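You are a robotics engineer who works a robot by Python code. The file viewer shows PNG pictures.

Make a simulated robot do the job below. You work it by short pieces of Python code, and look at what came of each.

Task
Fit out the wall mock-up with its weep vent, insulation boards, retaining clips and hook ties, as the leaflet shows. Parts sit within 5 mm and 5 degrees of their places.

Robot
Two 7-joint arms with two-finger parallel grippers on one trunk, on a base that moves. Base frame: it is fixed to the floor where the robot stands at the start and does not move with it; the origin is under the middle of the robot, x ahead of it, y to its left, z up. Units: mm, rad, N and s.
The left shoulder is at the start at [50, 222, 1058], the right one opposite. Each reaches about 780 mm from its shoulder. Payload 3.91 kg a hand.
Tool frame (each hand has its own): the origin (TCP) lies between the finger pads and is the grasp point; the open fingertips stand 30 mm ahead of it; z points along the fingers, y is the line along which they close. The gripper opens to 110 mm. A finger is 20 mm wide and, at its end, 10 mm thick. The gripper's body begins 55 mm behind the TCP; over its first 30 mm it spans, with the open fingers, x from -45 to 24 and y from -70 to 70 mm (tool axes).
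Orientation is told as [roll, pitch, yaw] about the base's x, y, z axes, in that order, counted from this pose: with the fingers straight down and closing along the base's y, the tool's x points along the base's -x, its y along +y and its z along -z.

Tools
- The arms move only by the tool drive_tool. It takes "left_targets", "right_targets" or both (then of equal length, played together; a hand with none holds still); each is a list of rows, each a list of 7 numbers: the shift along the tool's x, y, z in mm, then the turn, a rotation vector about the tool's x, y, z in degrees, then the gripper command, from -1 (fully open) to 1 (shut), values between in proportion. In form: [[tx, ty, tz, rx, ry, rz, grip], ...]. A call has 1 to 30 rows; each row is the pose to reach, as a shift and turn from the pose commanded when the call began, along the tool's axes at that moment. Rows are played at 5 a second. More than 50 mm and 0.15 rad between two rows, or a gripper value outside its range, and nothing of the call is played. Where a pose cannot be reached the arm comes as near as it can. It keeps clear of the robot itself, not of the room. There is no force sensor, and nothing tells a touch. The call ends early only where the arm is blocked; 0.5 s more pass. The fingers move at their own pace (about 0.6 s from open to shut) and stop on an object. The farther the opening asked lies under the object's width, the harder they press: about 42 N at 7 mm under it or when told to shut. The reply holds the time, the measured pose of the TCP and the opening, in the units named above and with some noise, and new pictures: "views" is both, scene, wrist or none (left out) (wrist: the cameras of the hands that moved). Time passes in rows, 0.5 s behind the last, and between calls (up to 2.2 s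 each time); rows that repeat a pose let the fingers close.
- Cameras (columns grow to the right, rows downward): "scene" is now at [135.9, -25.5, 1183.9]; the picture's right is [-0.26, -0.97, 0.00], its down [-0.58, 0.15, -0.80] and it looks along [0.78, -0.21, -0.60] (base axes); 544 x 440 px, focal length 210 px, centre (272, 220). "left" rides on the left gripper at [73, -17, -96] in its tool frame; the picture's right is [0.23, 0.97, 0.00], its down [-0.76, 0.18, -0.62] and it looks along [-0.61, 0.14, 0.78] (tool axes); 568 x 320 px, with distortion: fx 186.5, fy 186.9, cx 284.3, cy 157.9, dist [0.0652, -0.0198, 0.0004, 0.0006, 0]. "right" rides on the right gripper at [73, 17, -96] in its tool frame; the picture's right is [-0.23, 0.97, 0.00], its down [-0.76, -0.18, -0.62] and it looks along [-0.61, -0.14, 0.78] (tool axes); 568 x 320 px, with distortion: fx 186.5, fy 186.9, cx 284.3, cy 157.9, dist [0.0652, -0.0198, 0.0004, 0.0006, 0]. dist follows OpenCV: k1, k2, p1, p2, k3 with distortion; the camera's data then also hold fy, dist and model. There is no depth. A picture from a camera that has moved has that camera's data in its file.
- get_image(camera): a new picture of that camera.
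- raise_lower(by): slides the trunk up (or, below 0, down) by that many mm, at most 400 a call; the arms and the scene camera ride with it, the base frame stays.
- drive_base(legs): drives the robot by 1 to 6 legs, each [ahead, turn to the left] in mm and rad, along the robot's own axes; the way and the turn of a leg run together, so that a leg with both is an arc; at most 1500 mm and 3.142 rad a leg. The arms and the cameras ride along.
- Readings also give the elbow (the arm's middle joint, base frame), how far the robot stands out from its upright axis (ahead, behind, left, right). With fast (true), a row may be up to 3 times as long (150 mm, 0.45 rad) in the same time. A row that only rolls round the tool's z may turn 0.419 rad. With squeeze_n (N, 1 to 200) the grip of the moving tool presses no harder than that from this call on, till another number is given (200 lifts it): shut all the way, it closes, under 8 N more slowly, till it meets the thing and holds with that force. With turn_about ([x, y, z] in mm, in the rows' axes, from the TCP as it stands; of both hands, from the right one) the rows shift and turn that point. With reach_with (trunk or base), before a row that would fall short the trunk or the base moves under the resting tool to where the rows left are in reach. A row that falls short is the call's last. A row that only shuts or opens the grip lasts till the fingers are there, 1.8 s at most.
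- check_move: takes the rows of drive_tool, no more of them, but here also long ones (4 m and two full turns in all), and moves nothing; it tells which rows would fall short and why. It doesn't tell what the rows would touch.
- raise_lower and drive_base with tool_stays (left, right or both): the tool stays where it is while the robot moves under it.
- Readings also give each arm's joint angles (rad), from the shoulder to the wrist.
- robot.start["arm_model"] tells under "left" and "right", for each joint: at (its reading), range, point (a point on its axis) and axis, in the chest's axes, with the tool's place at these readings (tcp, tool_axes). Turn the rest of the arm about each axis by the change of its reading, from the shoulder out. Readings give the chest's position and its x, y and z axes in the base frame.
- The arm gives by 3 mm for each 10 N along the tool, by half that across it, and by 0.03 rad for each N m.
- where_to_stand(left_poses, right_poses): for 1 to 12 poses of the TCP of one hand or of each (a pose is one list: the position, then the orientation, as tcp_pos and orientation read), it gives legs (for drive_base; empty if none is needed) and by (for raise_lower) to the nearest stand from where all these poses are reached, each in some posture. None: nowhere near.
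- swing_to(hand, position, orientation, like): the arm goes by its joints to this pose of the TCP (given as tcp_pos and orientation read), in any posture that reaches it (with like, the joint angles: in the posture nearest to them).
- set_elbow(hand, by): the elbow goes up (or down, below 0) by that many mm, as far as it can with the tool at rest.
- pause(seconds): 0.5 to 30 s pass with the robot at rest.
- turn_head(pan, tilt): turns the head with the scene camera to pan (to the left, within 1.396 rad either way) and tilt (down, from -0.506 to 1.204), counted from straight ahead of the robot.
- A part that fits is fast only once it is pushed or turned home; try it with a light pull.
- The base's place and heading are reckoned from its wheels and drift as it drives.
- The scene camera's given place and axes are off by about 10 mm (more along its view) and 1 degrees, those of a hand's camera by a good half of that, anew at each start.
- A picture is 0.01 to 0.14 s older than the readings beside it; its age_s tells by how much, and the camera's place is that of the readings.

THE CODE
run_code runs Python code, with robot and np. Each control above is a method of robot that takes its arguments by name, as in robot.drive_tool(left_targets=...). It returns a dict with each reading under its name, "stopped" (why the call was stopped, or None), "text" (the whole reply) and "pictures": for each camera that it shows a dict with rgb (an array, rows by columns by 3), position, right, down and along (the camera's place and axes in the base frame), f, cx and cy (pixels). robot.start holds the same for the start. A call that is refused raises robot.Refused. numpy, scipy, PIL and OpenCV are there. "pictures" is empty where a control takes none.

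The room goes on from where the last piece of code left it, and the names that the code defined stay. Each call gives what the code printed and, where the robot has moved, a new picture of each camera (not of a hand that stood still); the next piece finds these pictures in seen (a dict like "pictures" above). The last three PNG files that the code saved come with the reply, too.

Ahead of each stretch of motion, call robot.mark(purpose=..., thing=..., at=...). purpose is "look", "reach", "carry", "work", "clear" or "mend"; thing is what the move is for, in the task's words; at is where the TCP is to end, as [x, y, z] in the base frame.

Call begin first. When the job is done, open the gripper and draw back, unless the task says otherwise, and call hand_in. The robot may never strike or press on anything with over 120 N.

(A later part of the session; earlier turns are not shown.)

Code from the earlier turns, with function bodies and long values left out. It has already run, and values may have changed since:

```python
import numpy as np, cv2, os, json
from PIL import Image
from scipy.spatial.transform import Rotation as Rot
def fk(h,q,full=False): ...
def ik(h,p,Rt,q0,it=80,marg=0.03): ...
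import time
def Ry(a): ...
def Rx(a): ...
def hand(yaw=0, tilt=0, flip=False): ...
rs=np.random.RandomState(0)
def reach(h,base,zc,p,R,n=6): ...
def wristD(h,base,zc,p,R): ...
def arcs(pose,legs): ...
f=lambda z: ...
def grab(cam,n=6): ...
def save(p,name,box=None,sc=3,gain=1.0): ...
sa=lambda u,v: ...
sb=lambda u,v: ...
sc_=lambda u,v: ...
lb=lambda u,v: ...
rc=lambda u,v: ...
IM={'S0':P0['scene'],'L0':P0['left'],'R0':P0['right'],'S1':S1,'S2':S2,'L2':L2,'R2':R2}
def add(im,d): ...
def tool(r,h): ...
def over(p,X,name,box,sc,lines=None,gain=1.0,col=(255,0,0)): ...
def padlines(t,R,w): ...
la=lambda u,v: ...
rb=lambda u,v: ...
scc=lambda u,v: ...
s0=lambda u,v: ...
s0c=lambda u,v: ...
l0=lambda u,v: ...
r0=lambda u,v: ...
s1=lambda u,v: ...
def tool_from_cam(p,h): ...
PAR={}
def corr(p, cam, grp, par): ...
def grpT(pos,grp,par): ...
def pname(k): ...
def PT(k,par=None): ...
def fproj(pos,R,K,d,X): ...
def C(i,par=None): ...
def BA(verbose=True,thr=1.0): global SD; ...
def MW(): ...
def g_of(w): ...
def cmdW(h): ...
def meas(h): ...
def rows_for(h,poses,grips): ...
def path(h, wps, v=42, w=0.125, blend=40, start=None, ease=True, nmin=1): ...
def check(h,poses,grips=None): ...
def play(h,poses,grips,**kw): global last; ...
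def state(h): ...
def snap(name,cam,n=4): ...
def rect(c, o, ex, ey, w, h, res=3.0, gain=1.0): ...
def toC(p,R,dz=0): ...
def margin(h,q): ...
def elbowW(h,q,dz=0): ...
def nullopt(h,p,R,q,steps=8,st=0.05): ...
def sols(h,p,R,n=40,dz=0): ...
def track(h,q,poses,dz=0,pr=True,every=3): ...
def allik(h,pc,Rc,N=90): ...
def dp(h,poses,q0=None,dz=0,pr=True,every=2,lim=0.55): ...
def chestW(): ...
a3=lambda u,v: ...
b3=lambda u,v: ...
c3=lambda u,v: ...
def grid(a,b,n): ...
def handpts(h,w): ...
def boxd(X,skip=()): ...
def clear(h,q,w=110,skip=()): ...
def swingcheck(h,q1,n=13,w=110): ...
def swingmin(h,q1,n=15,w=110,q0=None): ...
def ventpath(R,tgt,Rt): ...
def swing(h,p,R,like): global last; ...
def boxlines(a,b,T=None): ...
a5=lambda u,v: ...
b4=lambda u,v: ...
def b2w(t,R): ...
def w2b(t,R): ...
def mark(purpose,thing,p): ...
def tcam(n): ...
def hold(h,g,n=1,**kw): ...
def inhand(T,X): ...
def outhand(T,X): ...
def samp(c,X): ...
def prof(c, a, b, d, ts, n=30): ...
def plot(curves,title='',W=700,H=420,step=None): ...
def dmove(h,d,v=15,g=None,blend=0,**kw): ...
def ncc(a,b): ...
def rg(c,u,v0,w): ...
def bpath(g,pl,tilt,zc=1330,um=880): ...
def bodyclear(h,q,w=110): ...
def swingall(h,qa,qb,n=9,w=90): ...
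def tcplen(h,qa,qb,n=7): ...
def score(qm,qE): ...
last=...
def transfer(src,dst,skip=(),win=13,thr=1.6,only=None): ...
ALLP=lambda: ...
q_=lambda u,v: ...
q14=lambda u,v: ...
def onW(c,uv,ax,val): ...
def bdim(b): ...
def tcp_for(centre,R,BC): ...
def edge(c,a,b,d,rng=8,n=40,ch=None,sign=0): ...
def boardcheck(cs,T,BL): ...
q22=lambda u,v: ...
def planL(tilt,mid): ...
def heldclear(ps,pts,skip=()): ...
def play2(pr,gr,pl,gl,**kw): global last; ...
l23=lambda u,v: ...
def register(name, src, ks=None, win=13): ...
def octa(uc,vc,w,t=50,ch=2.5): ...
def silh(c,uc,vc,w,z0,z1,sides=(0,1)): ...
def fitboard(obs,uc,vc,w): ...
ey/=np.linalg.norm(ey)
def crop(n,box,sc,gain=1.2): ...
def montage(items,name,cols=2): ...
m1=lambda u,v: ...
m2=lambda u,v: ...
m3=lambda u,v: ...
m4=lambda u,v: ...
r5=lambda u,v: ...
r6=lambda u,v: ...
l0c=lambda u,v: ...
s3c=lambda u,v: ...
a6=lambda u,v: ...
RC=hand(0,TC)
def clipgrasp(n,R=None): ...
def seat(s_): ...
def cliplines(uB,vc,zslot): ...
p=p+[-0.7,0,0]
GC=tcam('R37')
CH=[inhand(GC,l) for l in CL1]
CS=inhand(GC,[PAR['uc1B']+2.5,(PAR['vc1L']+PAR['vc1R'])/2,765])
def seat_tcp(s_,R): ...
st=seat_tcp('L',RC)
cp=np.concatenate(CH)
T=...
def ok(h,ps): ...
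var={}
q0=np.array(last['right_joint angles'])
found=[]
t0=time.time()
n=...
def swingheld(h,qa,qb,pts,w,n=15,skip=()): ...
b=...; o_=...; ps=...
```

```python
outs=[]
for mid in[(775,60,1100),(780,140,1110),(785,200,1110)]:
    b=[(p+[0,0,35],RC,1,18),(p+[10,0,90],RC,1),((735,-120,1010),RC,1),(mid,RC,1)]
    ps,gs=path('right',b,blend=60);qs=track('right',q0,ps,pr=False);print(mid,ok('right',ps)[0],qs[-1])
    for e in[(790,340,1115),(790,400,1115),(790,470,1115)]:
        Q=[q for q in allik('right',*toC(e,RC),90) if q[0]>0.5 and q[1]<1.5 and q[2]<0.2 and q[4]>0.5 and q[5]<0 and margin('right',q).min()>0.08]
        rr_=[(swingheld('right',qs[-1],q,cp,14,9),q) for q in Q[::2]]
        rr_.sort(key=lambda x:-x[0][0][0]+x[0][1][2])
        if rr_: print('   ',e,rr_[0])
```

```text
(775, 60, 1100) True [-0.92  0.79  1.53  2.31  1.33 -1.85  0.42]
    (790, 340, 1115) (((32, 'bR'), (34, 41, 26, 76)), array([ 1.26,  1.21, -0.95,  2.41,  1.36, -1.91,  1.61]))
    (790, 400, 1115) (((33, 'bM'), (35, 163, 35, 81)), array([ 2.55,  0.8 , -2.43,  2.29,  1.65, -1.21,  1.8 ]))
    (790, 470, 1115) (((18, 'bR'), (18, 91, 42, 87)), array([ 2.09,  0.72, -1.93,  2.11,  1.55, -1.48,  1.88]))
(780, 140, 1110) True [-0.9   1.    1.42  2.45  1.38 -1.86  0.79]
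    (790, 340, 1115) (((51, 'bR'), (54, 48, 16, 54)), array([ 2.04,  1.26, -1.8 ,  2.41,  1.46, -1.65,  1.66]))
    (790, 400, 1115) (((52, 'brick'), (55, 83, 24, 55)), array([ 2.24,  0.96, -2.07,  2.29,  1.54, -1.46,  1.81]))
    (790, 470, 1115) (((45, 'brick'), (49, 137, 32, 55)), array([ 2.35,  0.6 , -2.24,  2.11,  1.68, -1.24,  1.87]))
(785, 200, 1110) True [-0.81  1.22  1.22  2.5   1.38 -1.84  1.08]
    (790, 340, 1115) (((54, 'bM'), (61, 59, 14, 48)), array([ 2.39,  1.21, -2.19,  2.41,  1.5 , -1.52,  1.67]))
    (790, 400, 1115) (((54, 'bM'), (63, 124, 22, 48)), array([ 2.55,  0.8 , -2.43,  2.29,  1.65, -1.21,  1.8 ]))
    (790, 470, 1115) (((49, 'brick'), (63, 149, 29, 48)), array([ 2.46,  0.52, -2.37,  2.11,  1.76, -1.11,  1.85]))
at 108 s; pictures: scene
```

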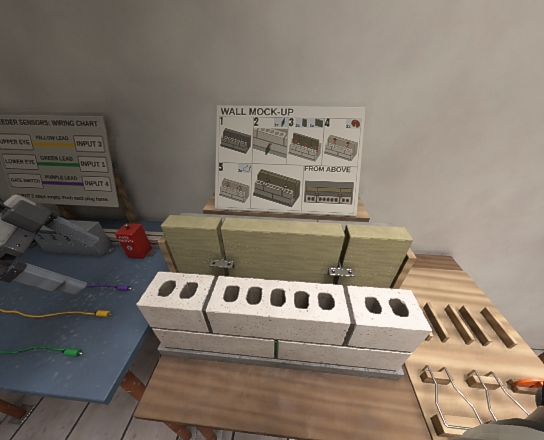

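```python
def cross(pts,w,e=(790,360,1115),R=None):
    R=RC if R is None else R
    qn=np.array(last['right_joint angles'])
    Q=[q for q in allik('right',*toC(e,R),120) if 1.0<q[0]<2.15 and q[1]<1.5 and q[2]<0.2 and q[4]>0.5 and q[5]<0 and margin('right',q).min()>0.1]
    rr_=[(swingheld('right',qn,q,pts,w,11),q) for q in Q];rr_.sort(key=lambda x:-x[0][0][0]+x[0][1][2]+0.2*x[0][1][1])
    print(rr_[0])
    assert rr_[0][0][0][0]>30
    swing('right',e,R,rr_[0][1])
def anchorlines(s_):
    v=PAR[f'blade{s_}_1'];z=PAR['zH'];an=np.linspace(0,2*np.pi,13)
    L=[np.array([[PAR['uPF'],v-30,z],[PAR['uPF'],v+30,z],[PAR['uPB'],v+30,z],[PAR['uPB'],v-30,z],[PAR['uPF'],v-30,z]])]
    L+=[np.array([[PAR['uPB'],v+d,PAR['zBl']],[880,v+d,PAR['zBl']]]) for d in(-2,2)]
    L+=[np.c_[PAR['uH']+4*np.cos(an),PAR[f'h{s_}{k}_1']+4*np.sin(an),np.full(13,z)] for k in(1,2)]
    return L
b=[(p+[0,0,35],RC,1,18),(p+[10,0,90],RC,1),((735,-120,1010),RC,1),((780,140,1110),RC,1)]
ps,gs=path('right',b,blend=60)
mark('carry','retaining clip',st)
play('right',ps,gs)
snap('R38a','right')
cross(cp,14)
ps,gs=path('right',[((815,560,1075),RC,1),(st+[-4,0,52],RC,1,25)],blend=40)
o,txt=ok('right',ps+[(st,RC)]);print(o,txt)
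if o:
    play('right',ps,gs)
    snap('S38','scene');c=snap('R38','right');snap('L38','left');T=tcam('R38');print(T[0],outhand(T,CS),Rot.from_matrix(T[1]@GC[1].T).as_rotvec()*1000)
    cs=register('S38','S34');cl=register('L38','L34')
    over(c,None,'a.png',(220,30,380,200),6.5,[outhand(T,l) for l in CH]+anchorlines('L'),1.2,col=(0,0,255))
    over(cl,None,'b.png',(240,100,330,190),11,[outhand(T,l) for l in CH],1.3,col=(0,0,255))
    over(cs,None,'c.png',(180,200,270,290),11,[outhand(T,l) for l in CH],1.2,col=(0,0,255))
```

```text
t=111.3 right tcp [ 779.5   139.58 1109.  ] err [-0.5  -0.42 -1.  ] rot err mrad [-0.93  0.52  2.98] w 12.6 q [-0.782, 0.977, 1.337, 2.454, 1.342, -1.925, 0.766] elbow [ 549.95  -33.37 1125.4 ] chest z 1231.9
(((49, 'bR'), (51, 21, 16, 54)), array([ 1.59,  1.18, -1.33,  2.37,  1.39, -1.8 ,  1.69]))
t=116.3 right tcp [ 790.85  359.86 1115.5 ] err [ 0.85 -0.14  0.5 ] rot err mrad [-0.   -1.48 -0.66] w 12.6 q [1.518, 1.168, -1.248, 2.374, 1.382, -1.831, 1.681] elbow [ 755.87   80.68 1229.1 ] chest z 1231.2
True 
t=118.5 right tcp [ 834.1   597.28 1050.4 ] err [-0.06  0.3   1.19] rot err mrad [-0.   -3.48 -0.66] w 12.6 q [1.525, 0.367, -1.52, 1.56, 1.162, -1.662, 1.714] elbow [ 791.95  306.06 1220.  ] chest z 1230.8
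[ 834.5   597.65 1049.01] [ 858.15  597.41 1010.4 ] [-3.11  3.58  6.04]
Traceback (most recent call last):
  File "code83", line 27, in <module>
    cs=register('S38','S34');cl=register('L38','L34')
  File "code61", line 9, in register
    ga,gb=g(src),g(name);X=np.array([PT(k) for k in ks]);pa=proj(C(src),X);pb=proj(C(name),X);good=[];obs=[]
                                                            ~~~~^^^^^^^^^^
  File "code3", line 18, in proj
    c=(X-np.array(p['position']))@camR(p).T
       ~^~~~~~~~~~~~~~~~~~~~~~~~
ValueError: operands could not be broadcast together with shapes (1,0) (3,)
at 118 s; pictures: scene, right
```

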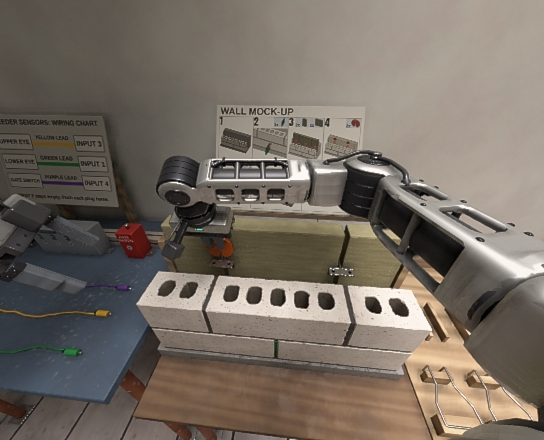

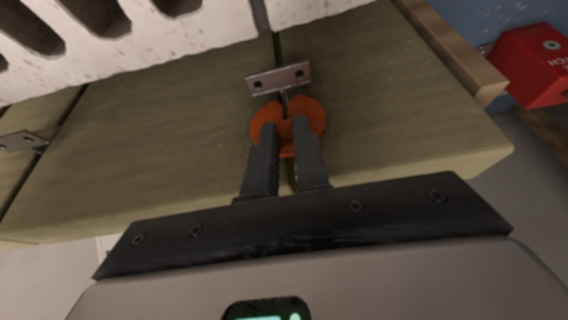

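```python
cs=register('S38','S16');cl=register('L38','L23');c=C('R38')
over(c,None,'a.png',(230,45,340,165),9,[outhand(T,l) for l in CH]+anchorlines('L'),1.4,col=(0,0,255))
over(cl,None,'b.png',(240,100,330,190),11,[outhand(T,l) for l in CH]+anchorlines('L'),1.3,col=(0,0,255))
save(c,'c.png',(230,45,340,165),9,1.6)
```

```text
S38 registered on 14 of 32 mean shift px [0.13 0.11] corr [ 0.52  0.87 -0.04 -0.32  0.54 -1.  ]
L38 registered on 10 of 24 mean shift px [-0.17 -0.93] corr [ 1.37 -0.22  0.98 -1.15  1.26 -0.14]
at 118 s; pictures: a.png, b.png, c.png
```

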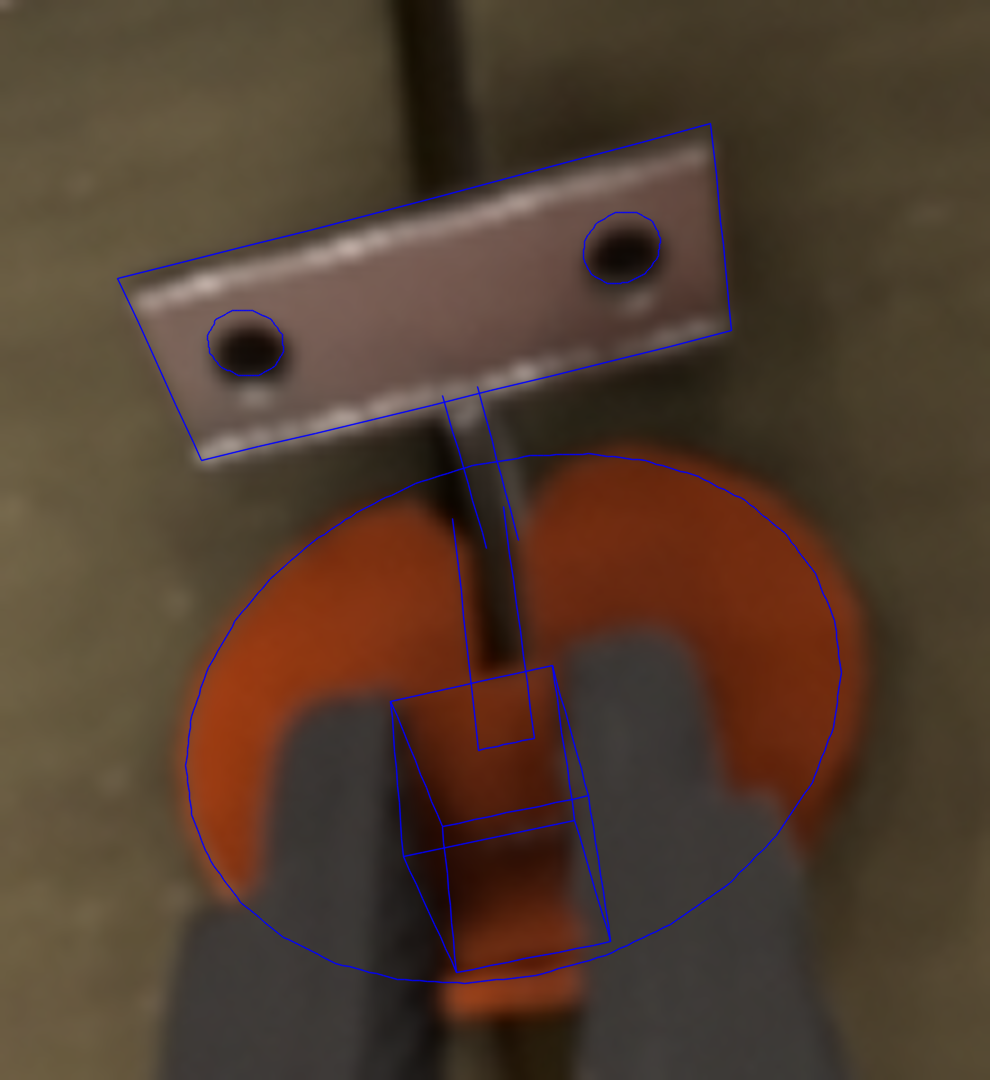

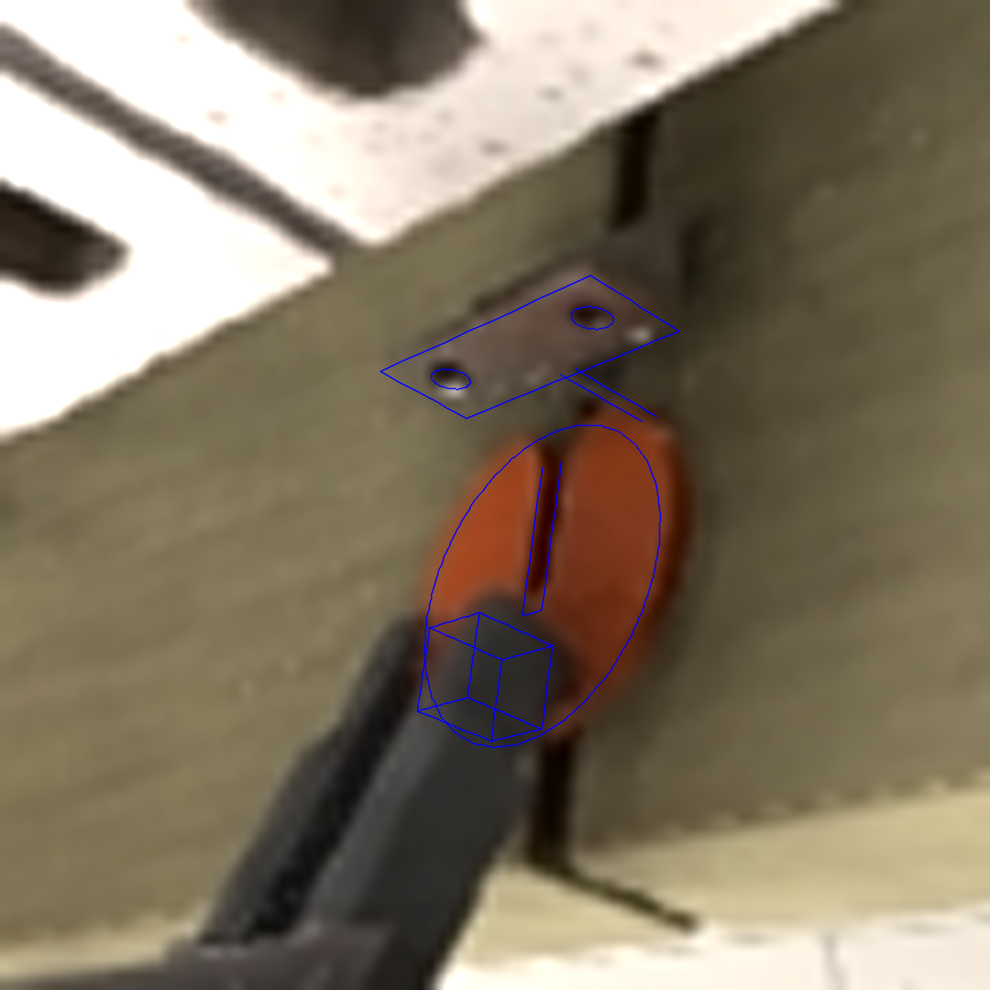

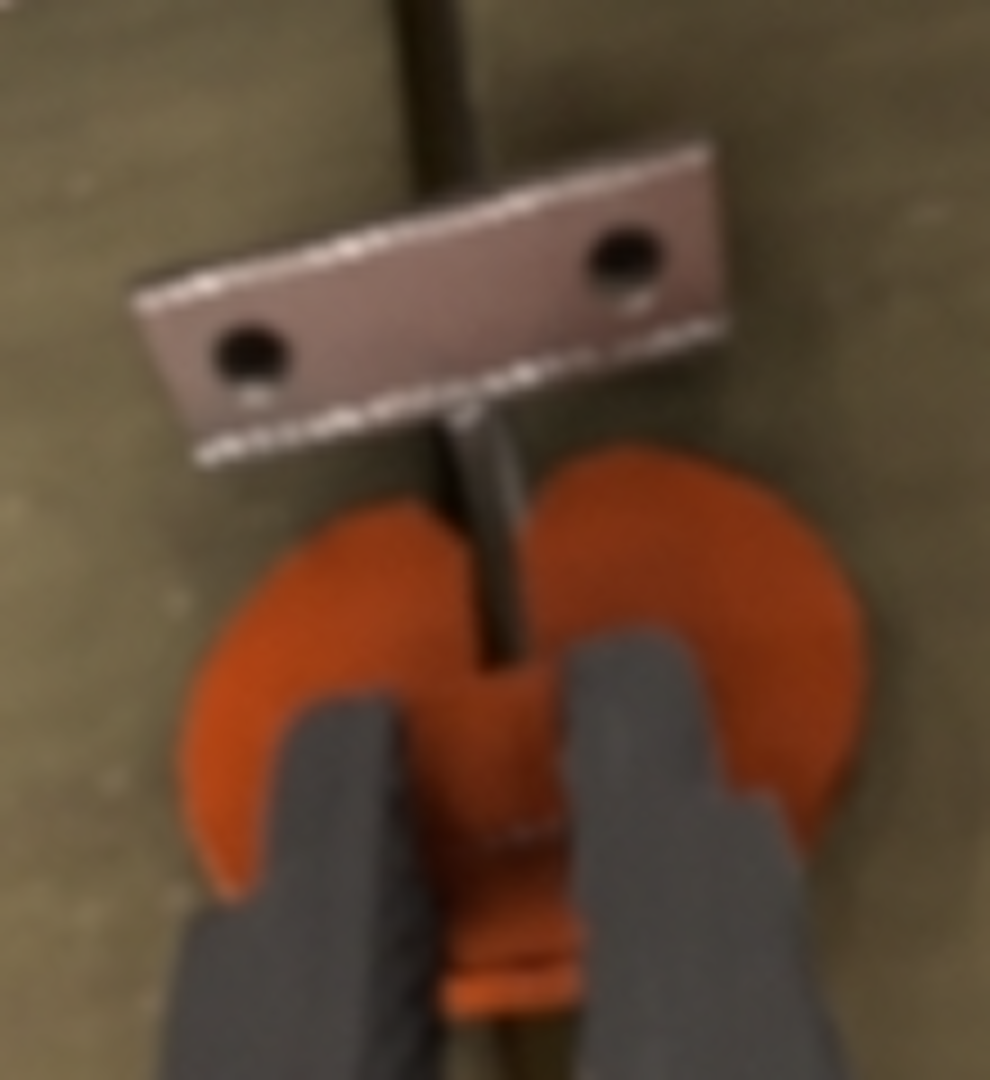

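```python
dmove('right',[[3.4,-0.7,-6],[3.4,-0.7,-28]],v=7)
snap('S39','scene');c=snap('R39','right');snap('L39','left');T=tcam('R39');print(T[0],outhand(T,CS),Rot.from_matrix(T[1]@GC[1].T).as_rotvec()*1000)
cl=register('L39','L23')
a_=over(c,None,None,(230,55,340,165),7,[outhand(T,l) for l in CH]+anchorlines('L'),1.5,col=(0,0,255))
b_=over(cl,None,None,(255,105,325,175),11,[outhand(T,l) for l in CH]+anchorlines('L'),1.3,col=(0,0,255))
Image.fromarray(np.hstack([a_,b_])).save('a.png')
print('clip shift in hand',np.abs(IM['R39']['rgb']-IM['R38']['rgb'])[120:160,280:295].mean())
```

```text
t=120.0 right tcp [ 837.03  595.43 1021.1 ] err [-0.53 -0.84 -0.11] rot err mrad [-0.   -1.48 -1.66] w 12.6 q [1.475, 0.37, -1.545, 1.548, 1.117, -1.614, 1.716] elbow [ 793.29  309.38 1202.7 ] chest z 1230.8
[ 837.19  596.76 1020.89] [860.83 596.47 982.28] [-3.48  3.8   4.02]
L39 registered on 11 of 24 mean shift px [-0.06 -0.45] corr [ 1.57 -0.29  1.02 -1.1   1.52 -0.45]
clip shift in hand 3.66125
at 120 s; pictures: scene, right, a.png
```

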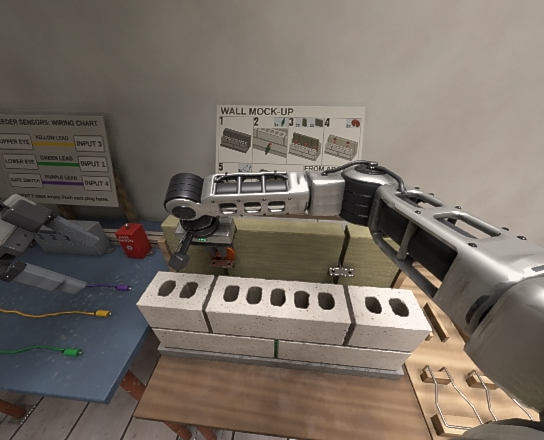

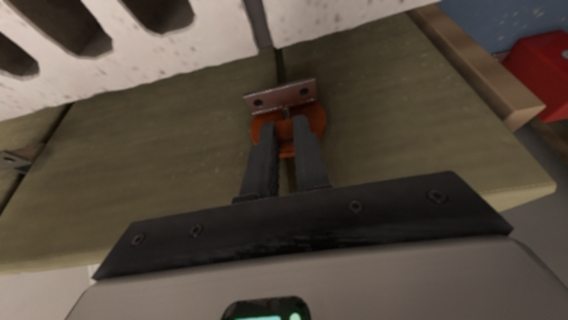

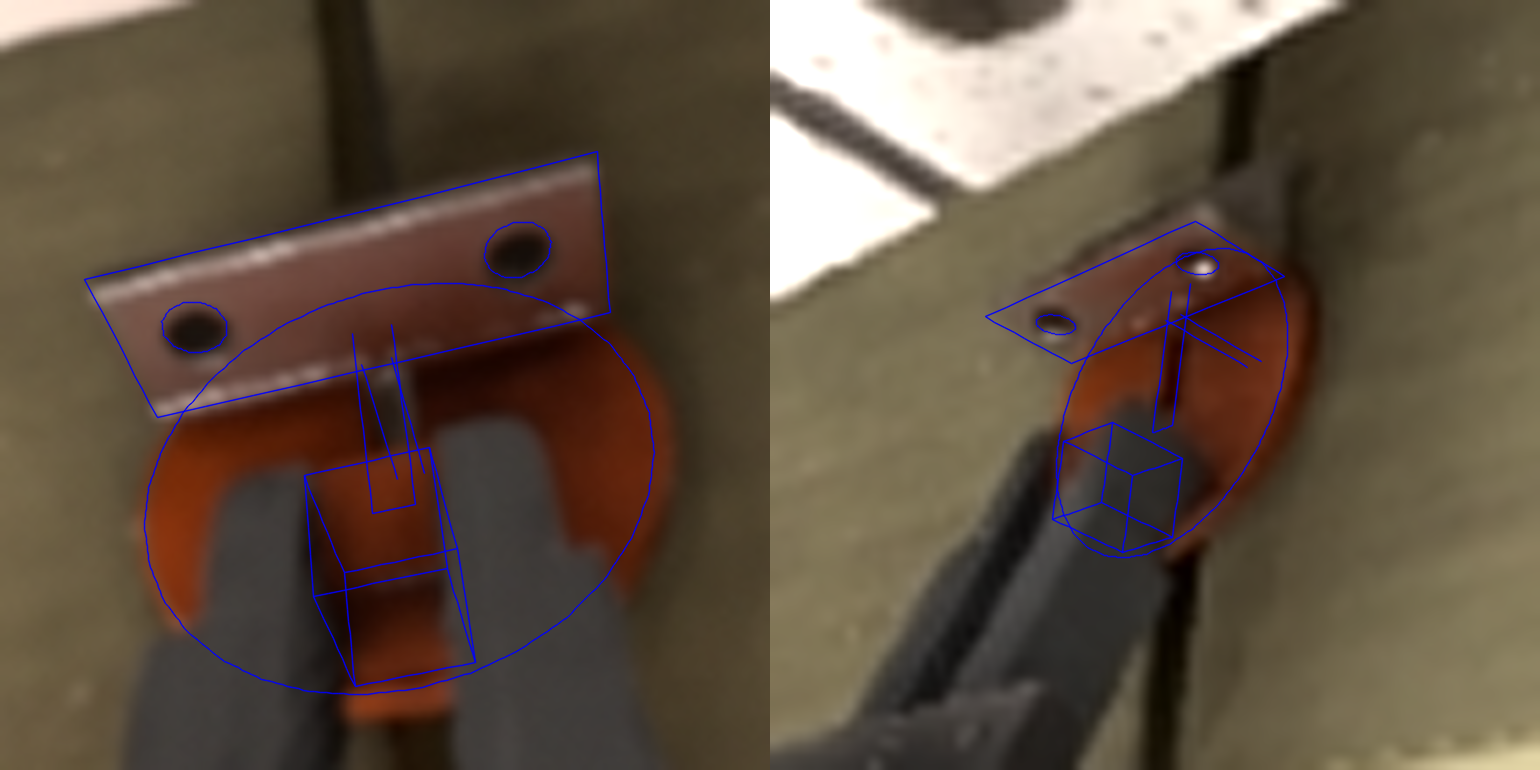

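```python
mark('work','retaining clip',st)
p,R=cmdW('right')
ps,gs=path('right',[(p+[0.5,0,-18],R,1,8),(p+[0.6,0,-27.5],R,1,3)],blend=0);play('right',ps,gs)
def clipview(k,s_,box=(255,105,325,175)):
    global T,c,cl,cs
    snap(f'S{k}','scene');c=snap(f'R{k}','right');snap(f'L{k}','left');T=tcam(f'R{k}');print(T[0],'slot top',outhand(T,CS),'cmd',outhand(cmdW('right'),CS),Rot.from_matrix(T[1]@GC[1].T).as_rotvec()*1000)
    cl=register(f'L{k}','L23')
    a_=over(c,None,None,(230,65,340,175),7,[outhand(T,l) for l in CH]+anchorlines(s_),1.6,col=(0,0,255))
    b_=over(cl,None,None,box,770//(box[3]-box[1]),[outhand(T,l) for l in CH]+anchorlines(s_),1.3,col=(0,0,255))
    Image.fromarray(np.hstack([a_,b_])).save('a.png')
clipview(40,'L')
```

```text
t=121.5 right tcp [ 837.3   596.01 1001.6 ] err [-0.86 -0.26  7.89] rot err mrad [  1.85 -10.48  -1.94] w 12.6 q [1.436, 0.367, -1.56, 1.539, 1.073, -1.585, 1.726] elbow [ 792.1  309.6 1189.9] chest z 1229.5
[ 837.9   596.81 1001.84] slot top [861.99 596.58 963.5 ] cmd [861.7  595.98 955.05] [-1.01 -7.81  2.94]
L40 registered on 11 of 24 mean shift px [-0.29 -1.06] corr [ 1.83  0.11 -0.27 -1.31 -1.16 -1.77]
at 122 s; pictures: scene, right, a.png
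```

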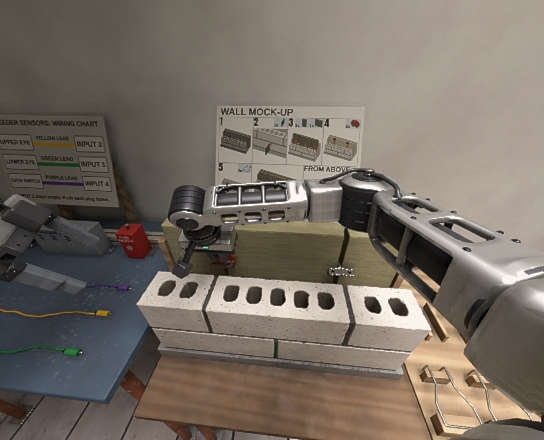

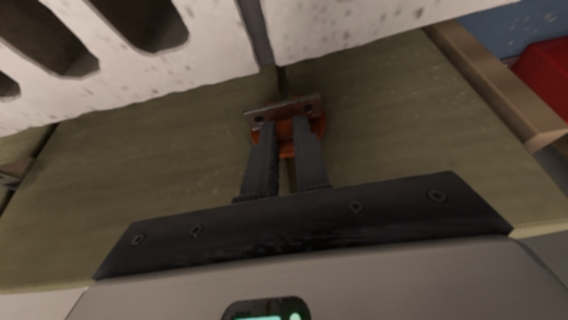

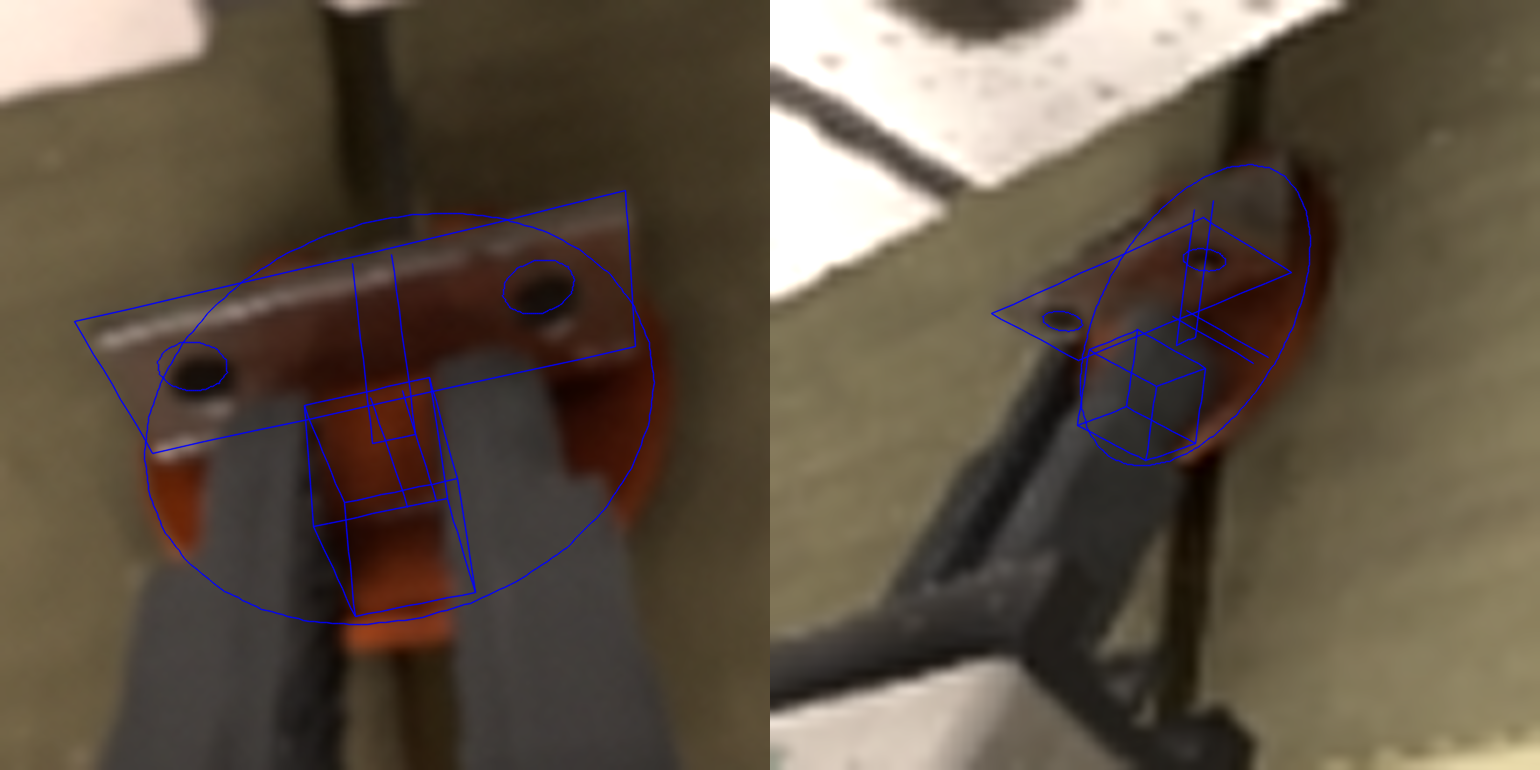

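```python
ims=[]
for n,u in(('R5',PAR['uc1B']),('R6',PAR['uc1B']),('R7',PAR['uc1B']),('R6',PAR['uc2B']),('R8',PAR['uc2B']),('R36',PAR['uc2B'])):
    a_=rect(C(n),[u,-145,795],[0,-1,0],[0,0,-1],40,50,12,1.5).copy()
    for z in range(750,795,5):
        y=int((795-z)*12);cv2.line(a_,(0,y),(30,y),(0,0,255),1);cv2.putText(a_,str(z),(32,y+4),0,.45,(255,255,255),1)
    ims.append(a_)
Image.fromarray(np.vstack([np.hstack(ims[:3]),np.hstack(ims[3:])])).save('a.png')
Image.fromarray(rect(C('R33'),o_+ey*195+[0,-170,0],[0,-1,0],ey,80,95,13,1.5)).save('b.png')
```

```text
at 122 s; pictures: a.png, b.png
```

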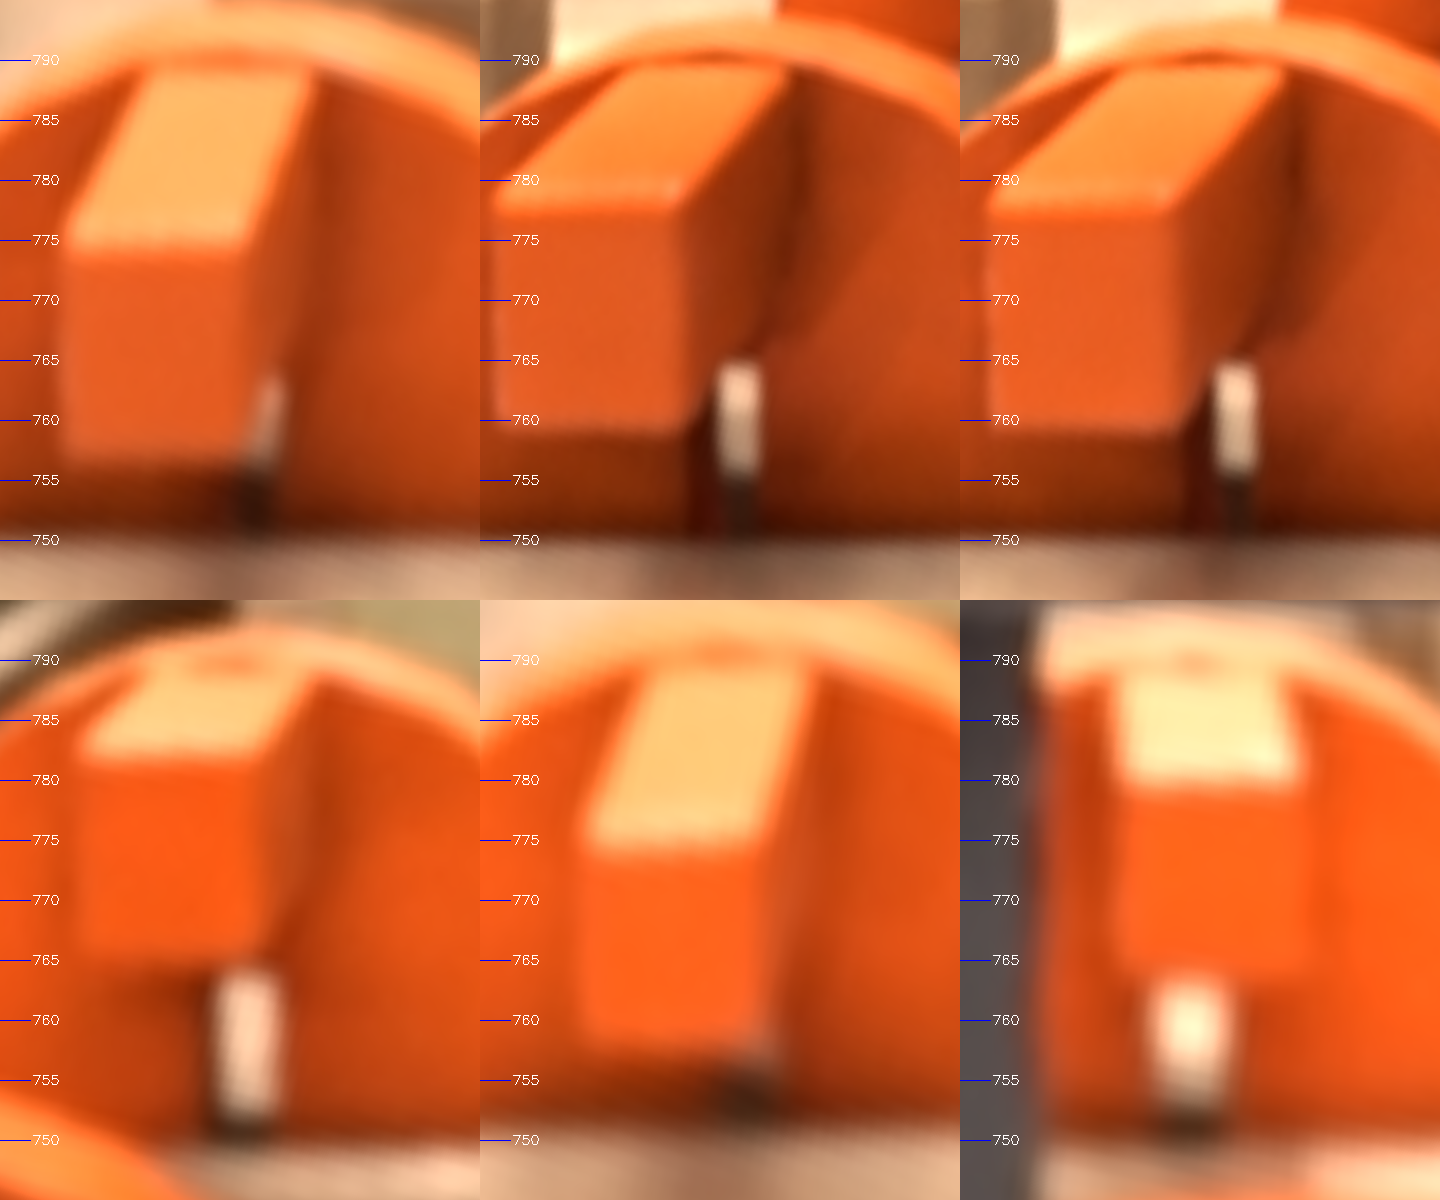

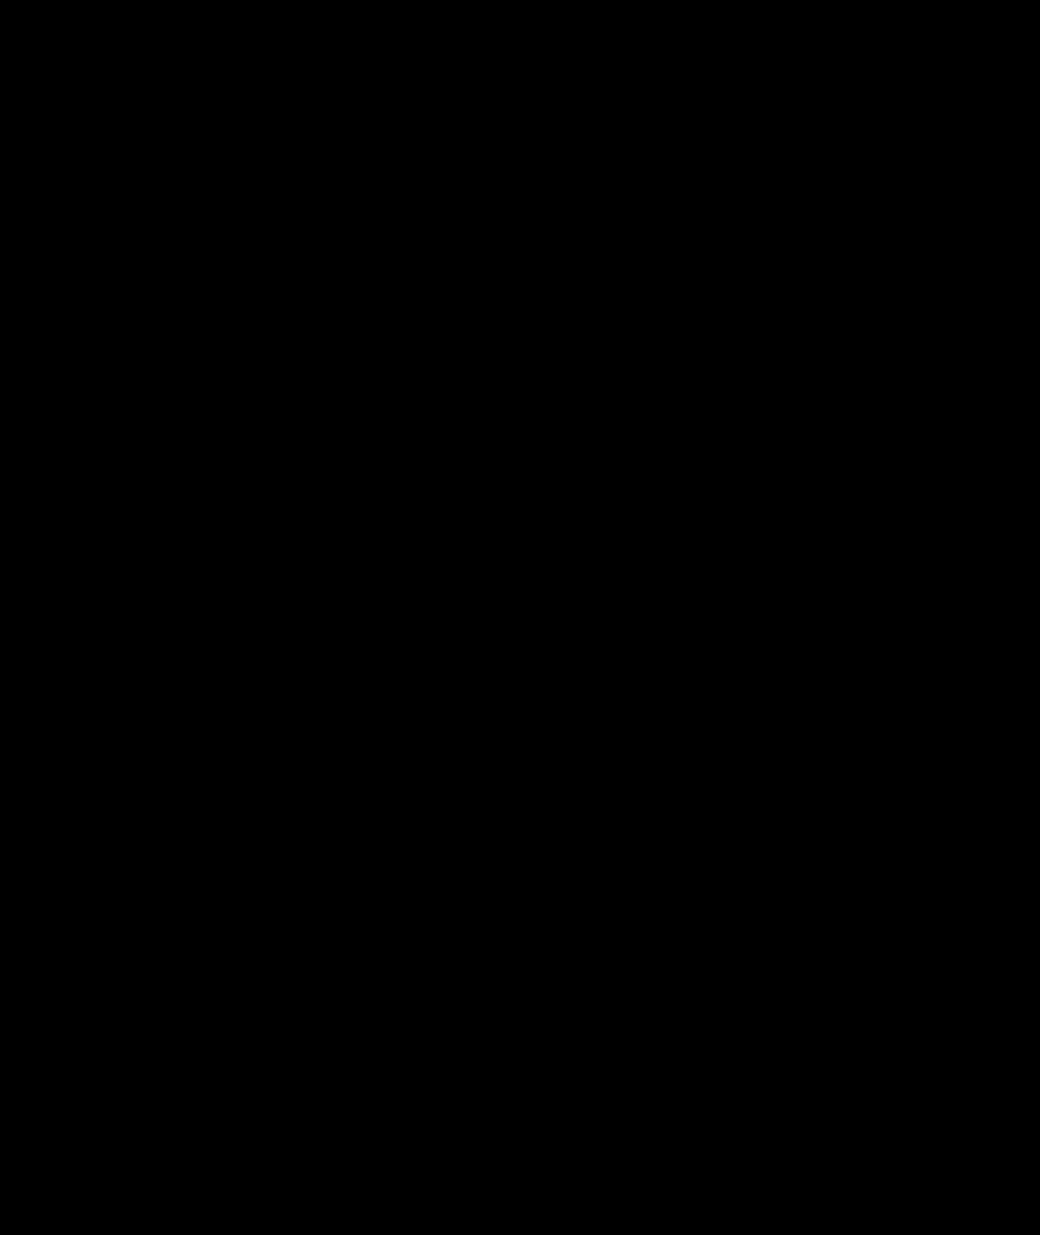

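```python
dmove('right',[0,0,-4.5],v=1.5)
clipview(41,'L')
```

```text
t=122.6 right tcp [ 836.81  596.31 1001.4 ] err [-1.34  0.03 12.19] rot err mrad [  4.62 -17.49  -1.83] w 12.6 q [1.435, 0.365, -1.562, 1.541, 1.065, -1.585, 1.731] elbow [ 792.54  308.68 1192.5 ] chest z 1230.2
[ 837.09  597.98 1001.13] slot top [861.42 597.83 962.95] cmd [861.7  595.98 950.55] [  1.21 -13.97   2.78]
L41 registered on 11 of 24 mean shift px [-0.71 -0.61] corr [ 2.39  0.05 -1.36 -0.72 -0.52 -1.38]
at 123 s; pictures: scene, a.png
```

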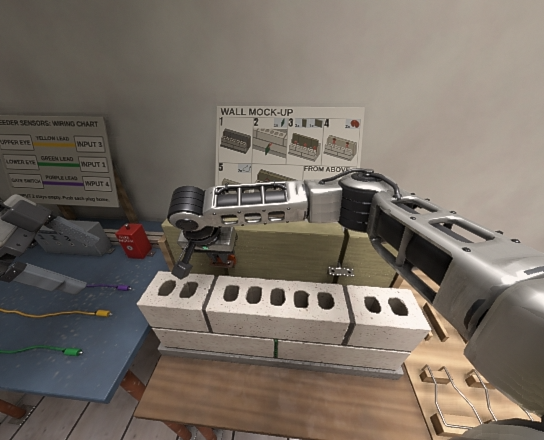

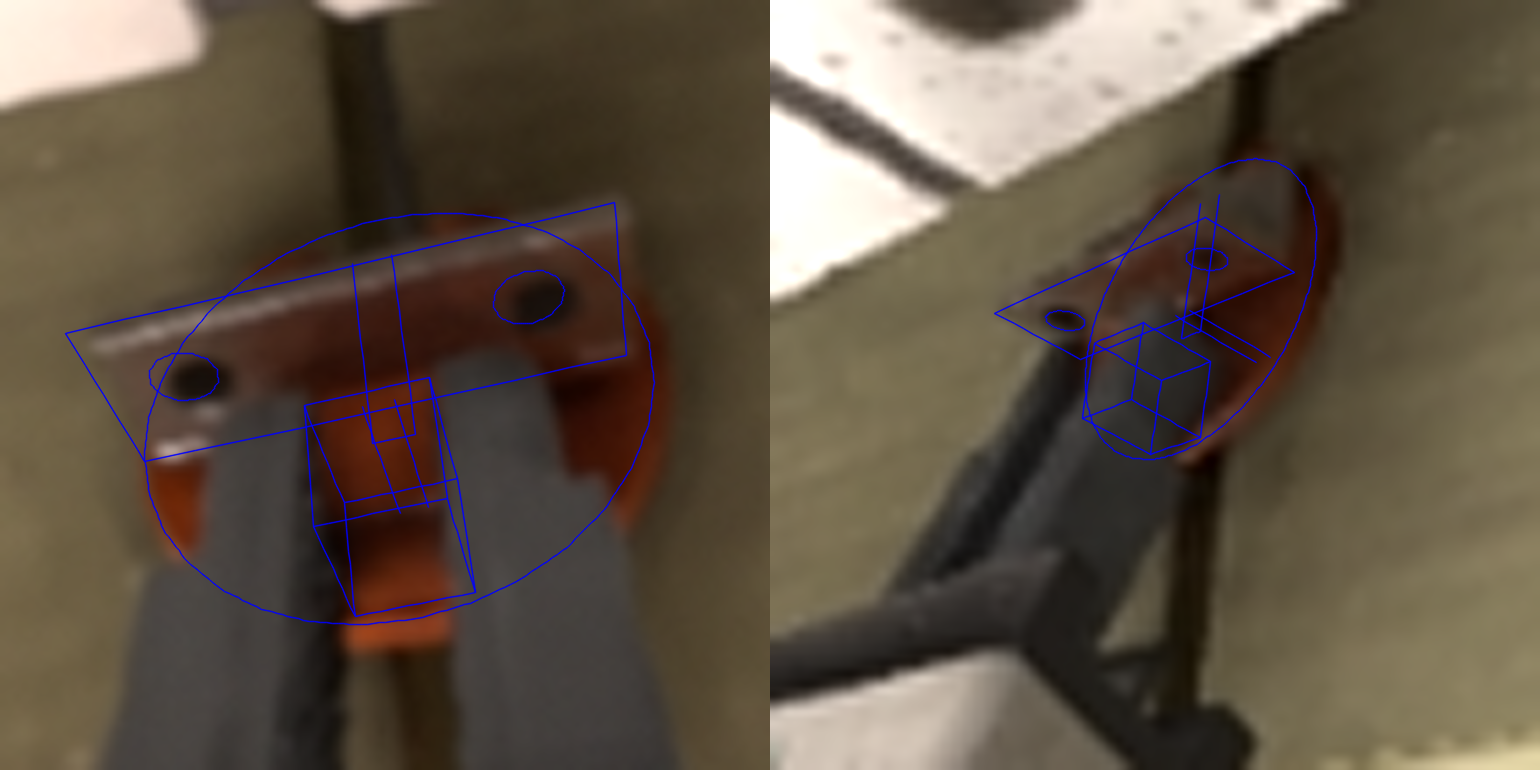

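```python
LO=np.array([1159,655,1283.])
Image.fromarray(rect(C('R33'),LO+ey*195+[0,-170,0],[0,-1,0],ey,80,95,13,1.5)).save('b.png')
save(IM['R33'],'a.png',(20,190,130,290),11,1.6)
```

```text
at 123 s; pictures: b.png, a.png
```

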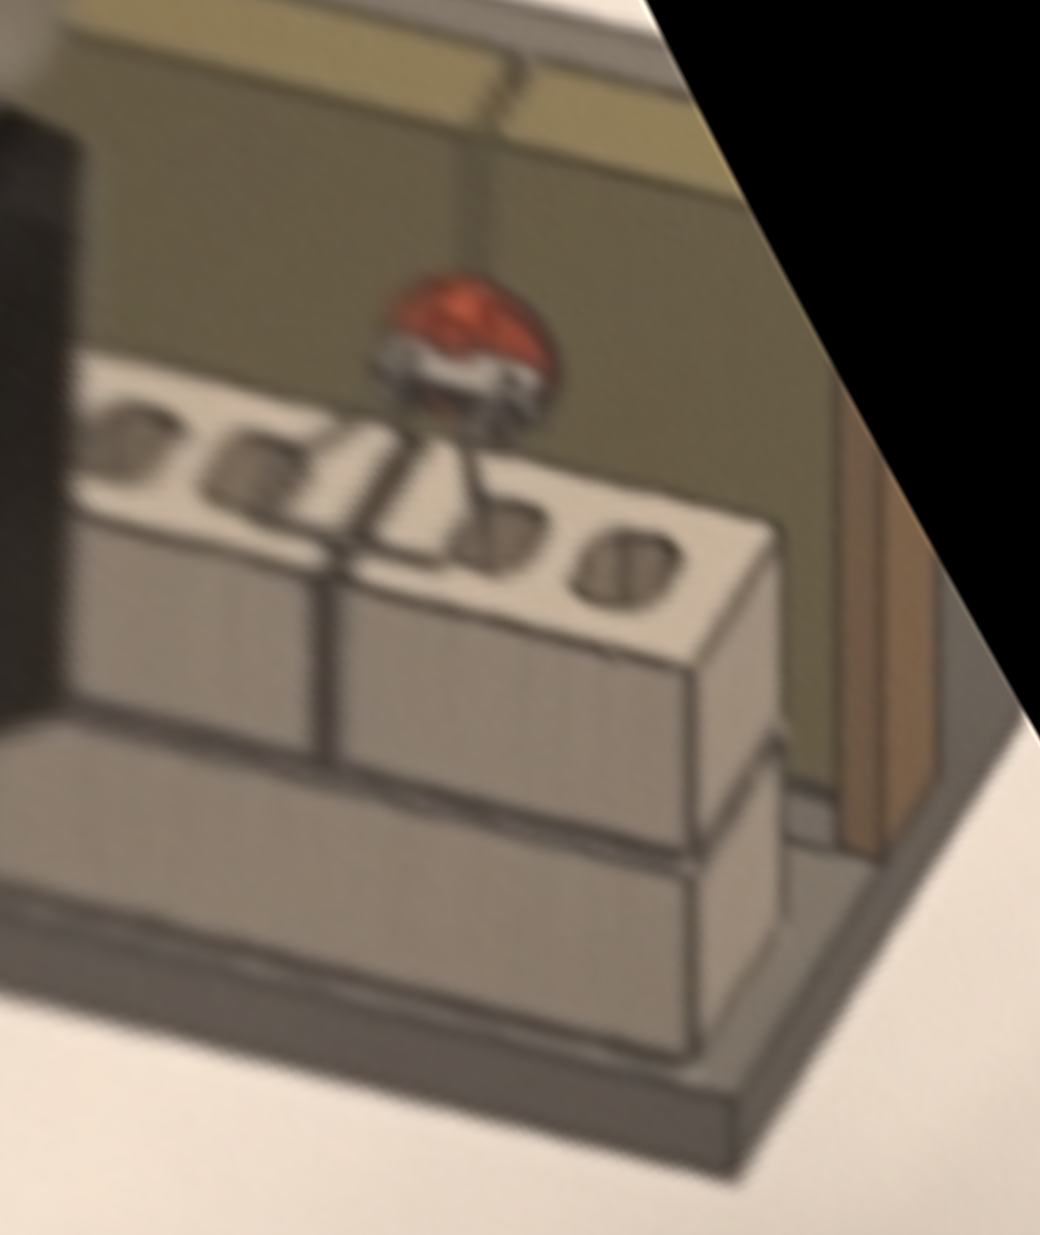

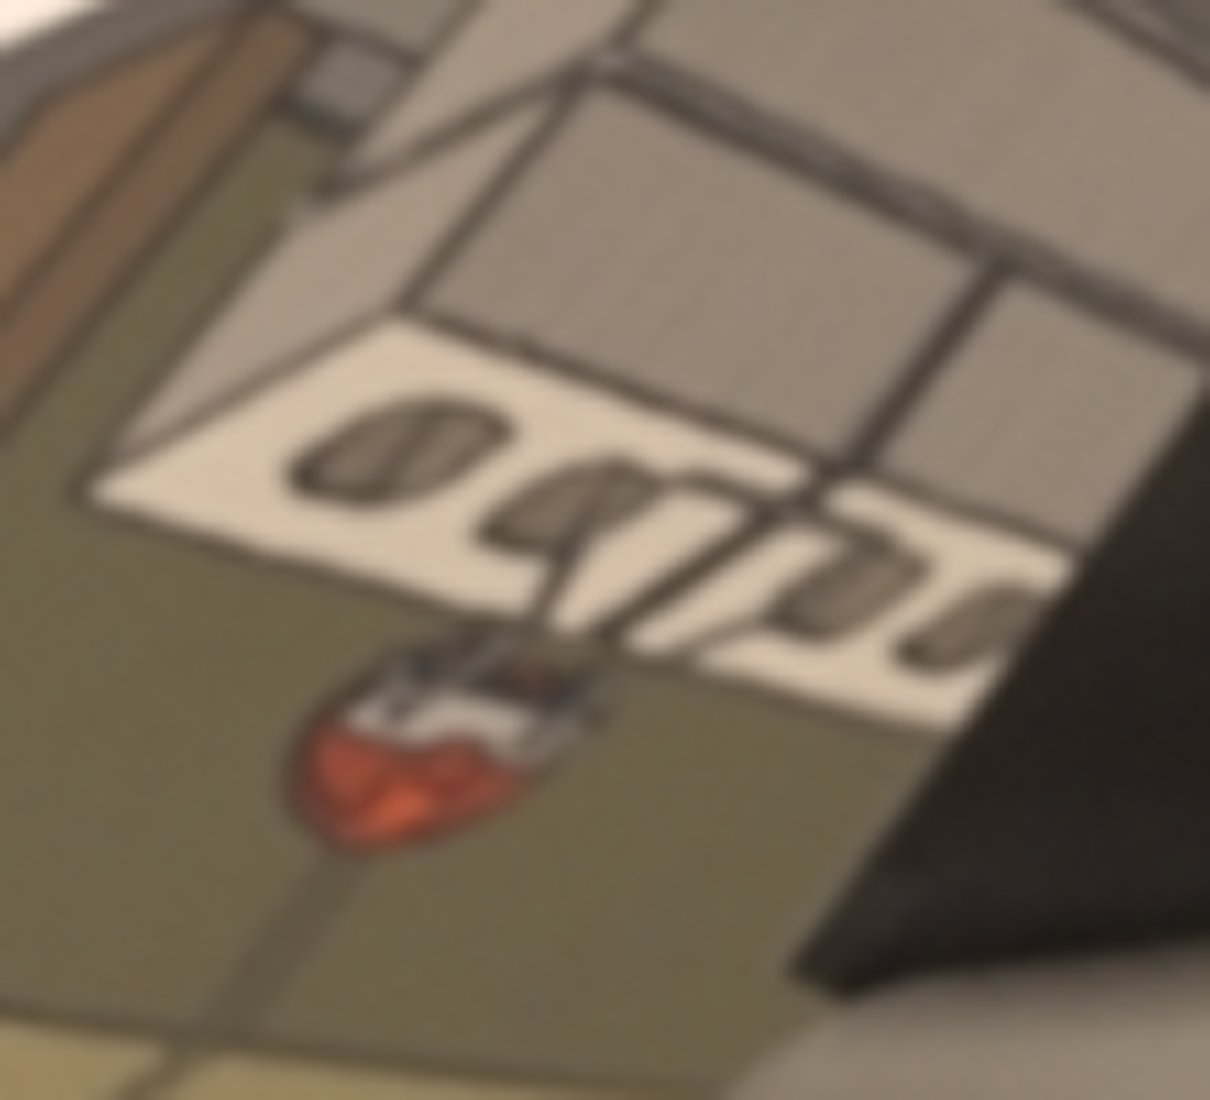

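```python
p,R=cmdW('right');dmove('right',[0,0,1005.8-p[2]],v=6)
clipview(42,'L')
```

```text
t=123.9 right tcp [ 837.52  597.2  1005.2 ] err [-0.64  0.93 -0.6 ] rot err mrad [ 0.93 -0.48 -0.3 ] w 12.6 q [1.442, 0.367, -1.548, 1.539, 1.086, -1.595, 1.717] elbow [ 792.92  306.3  1191.8 ] chest z 1229.1
[ 838.55  597.53 1005.3 ] slot top [862.2  597.31 966.7 ] cmd [861.7  595.98 967.13] [-2.53  3.53  5.69]
L42 registered on 11 of 24 mean shift px [-0.45 -0.02] corr [0.58 0.63 0.22 1.02 1.44 1.07]
at 124 s; pictures: scene, right, a.png
```

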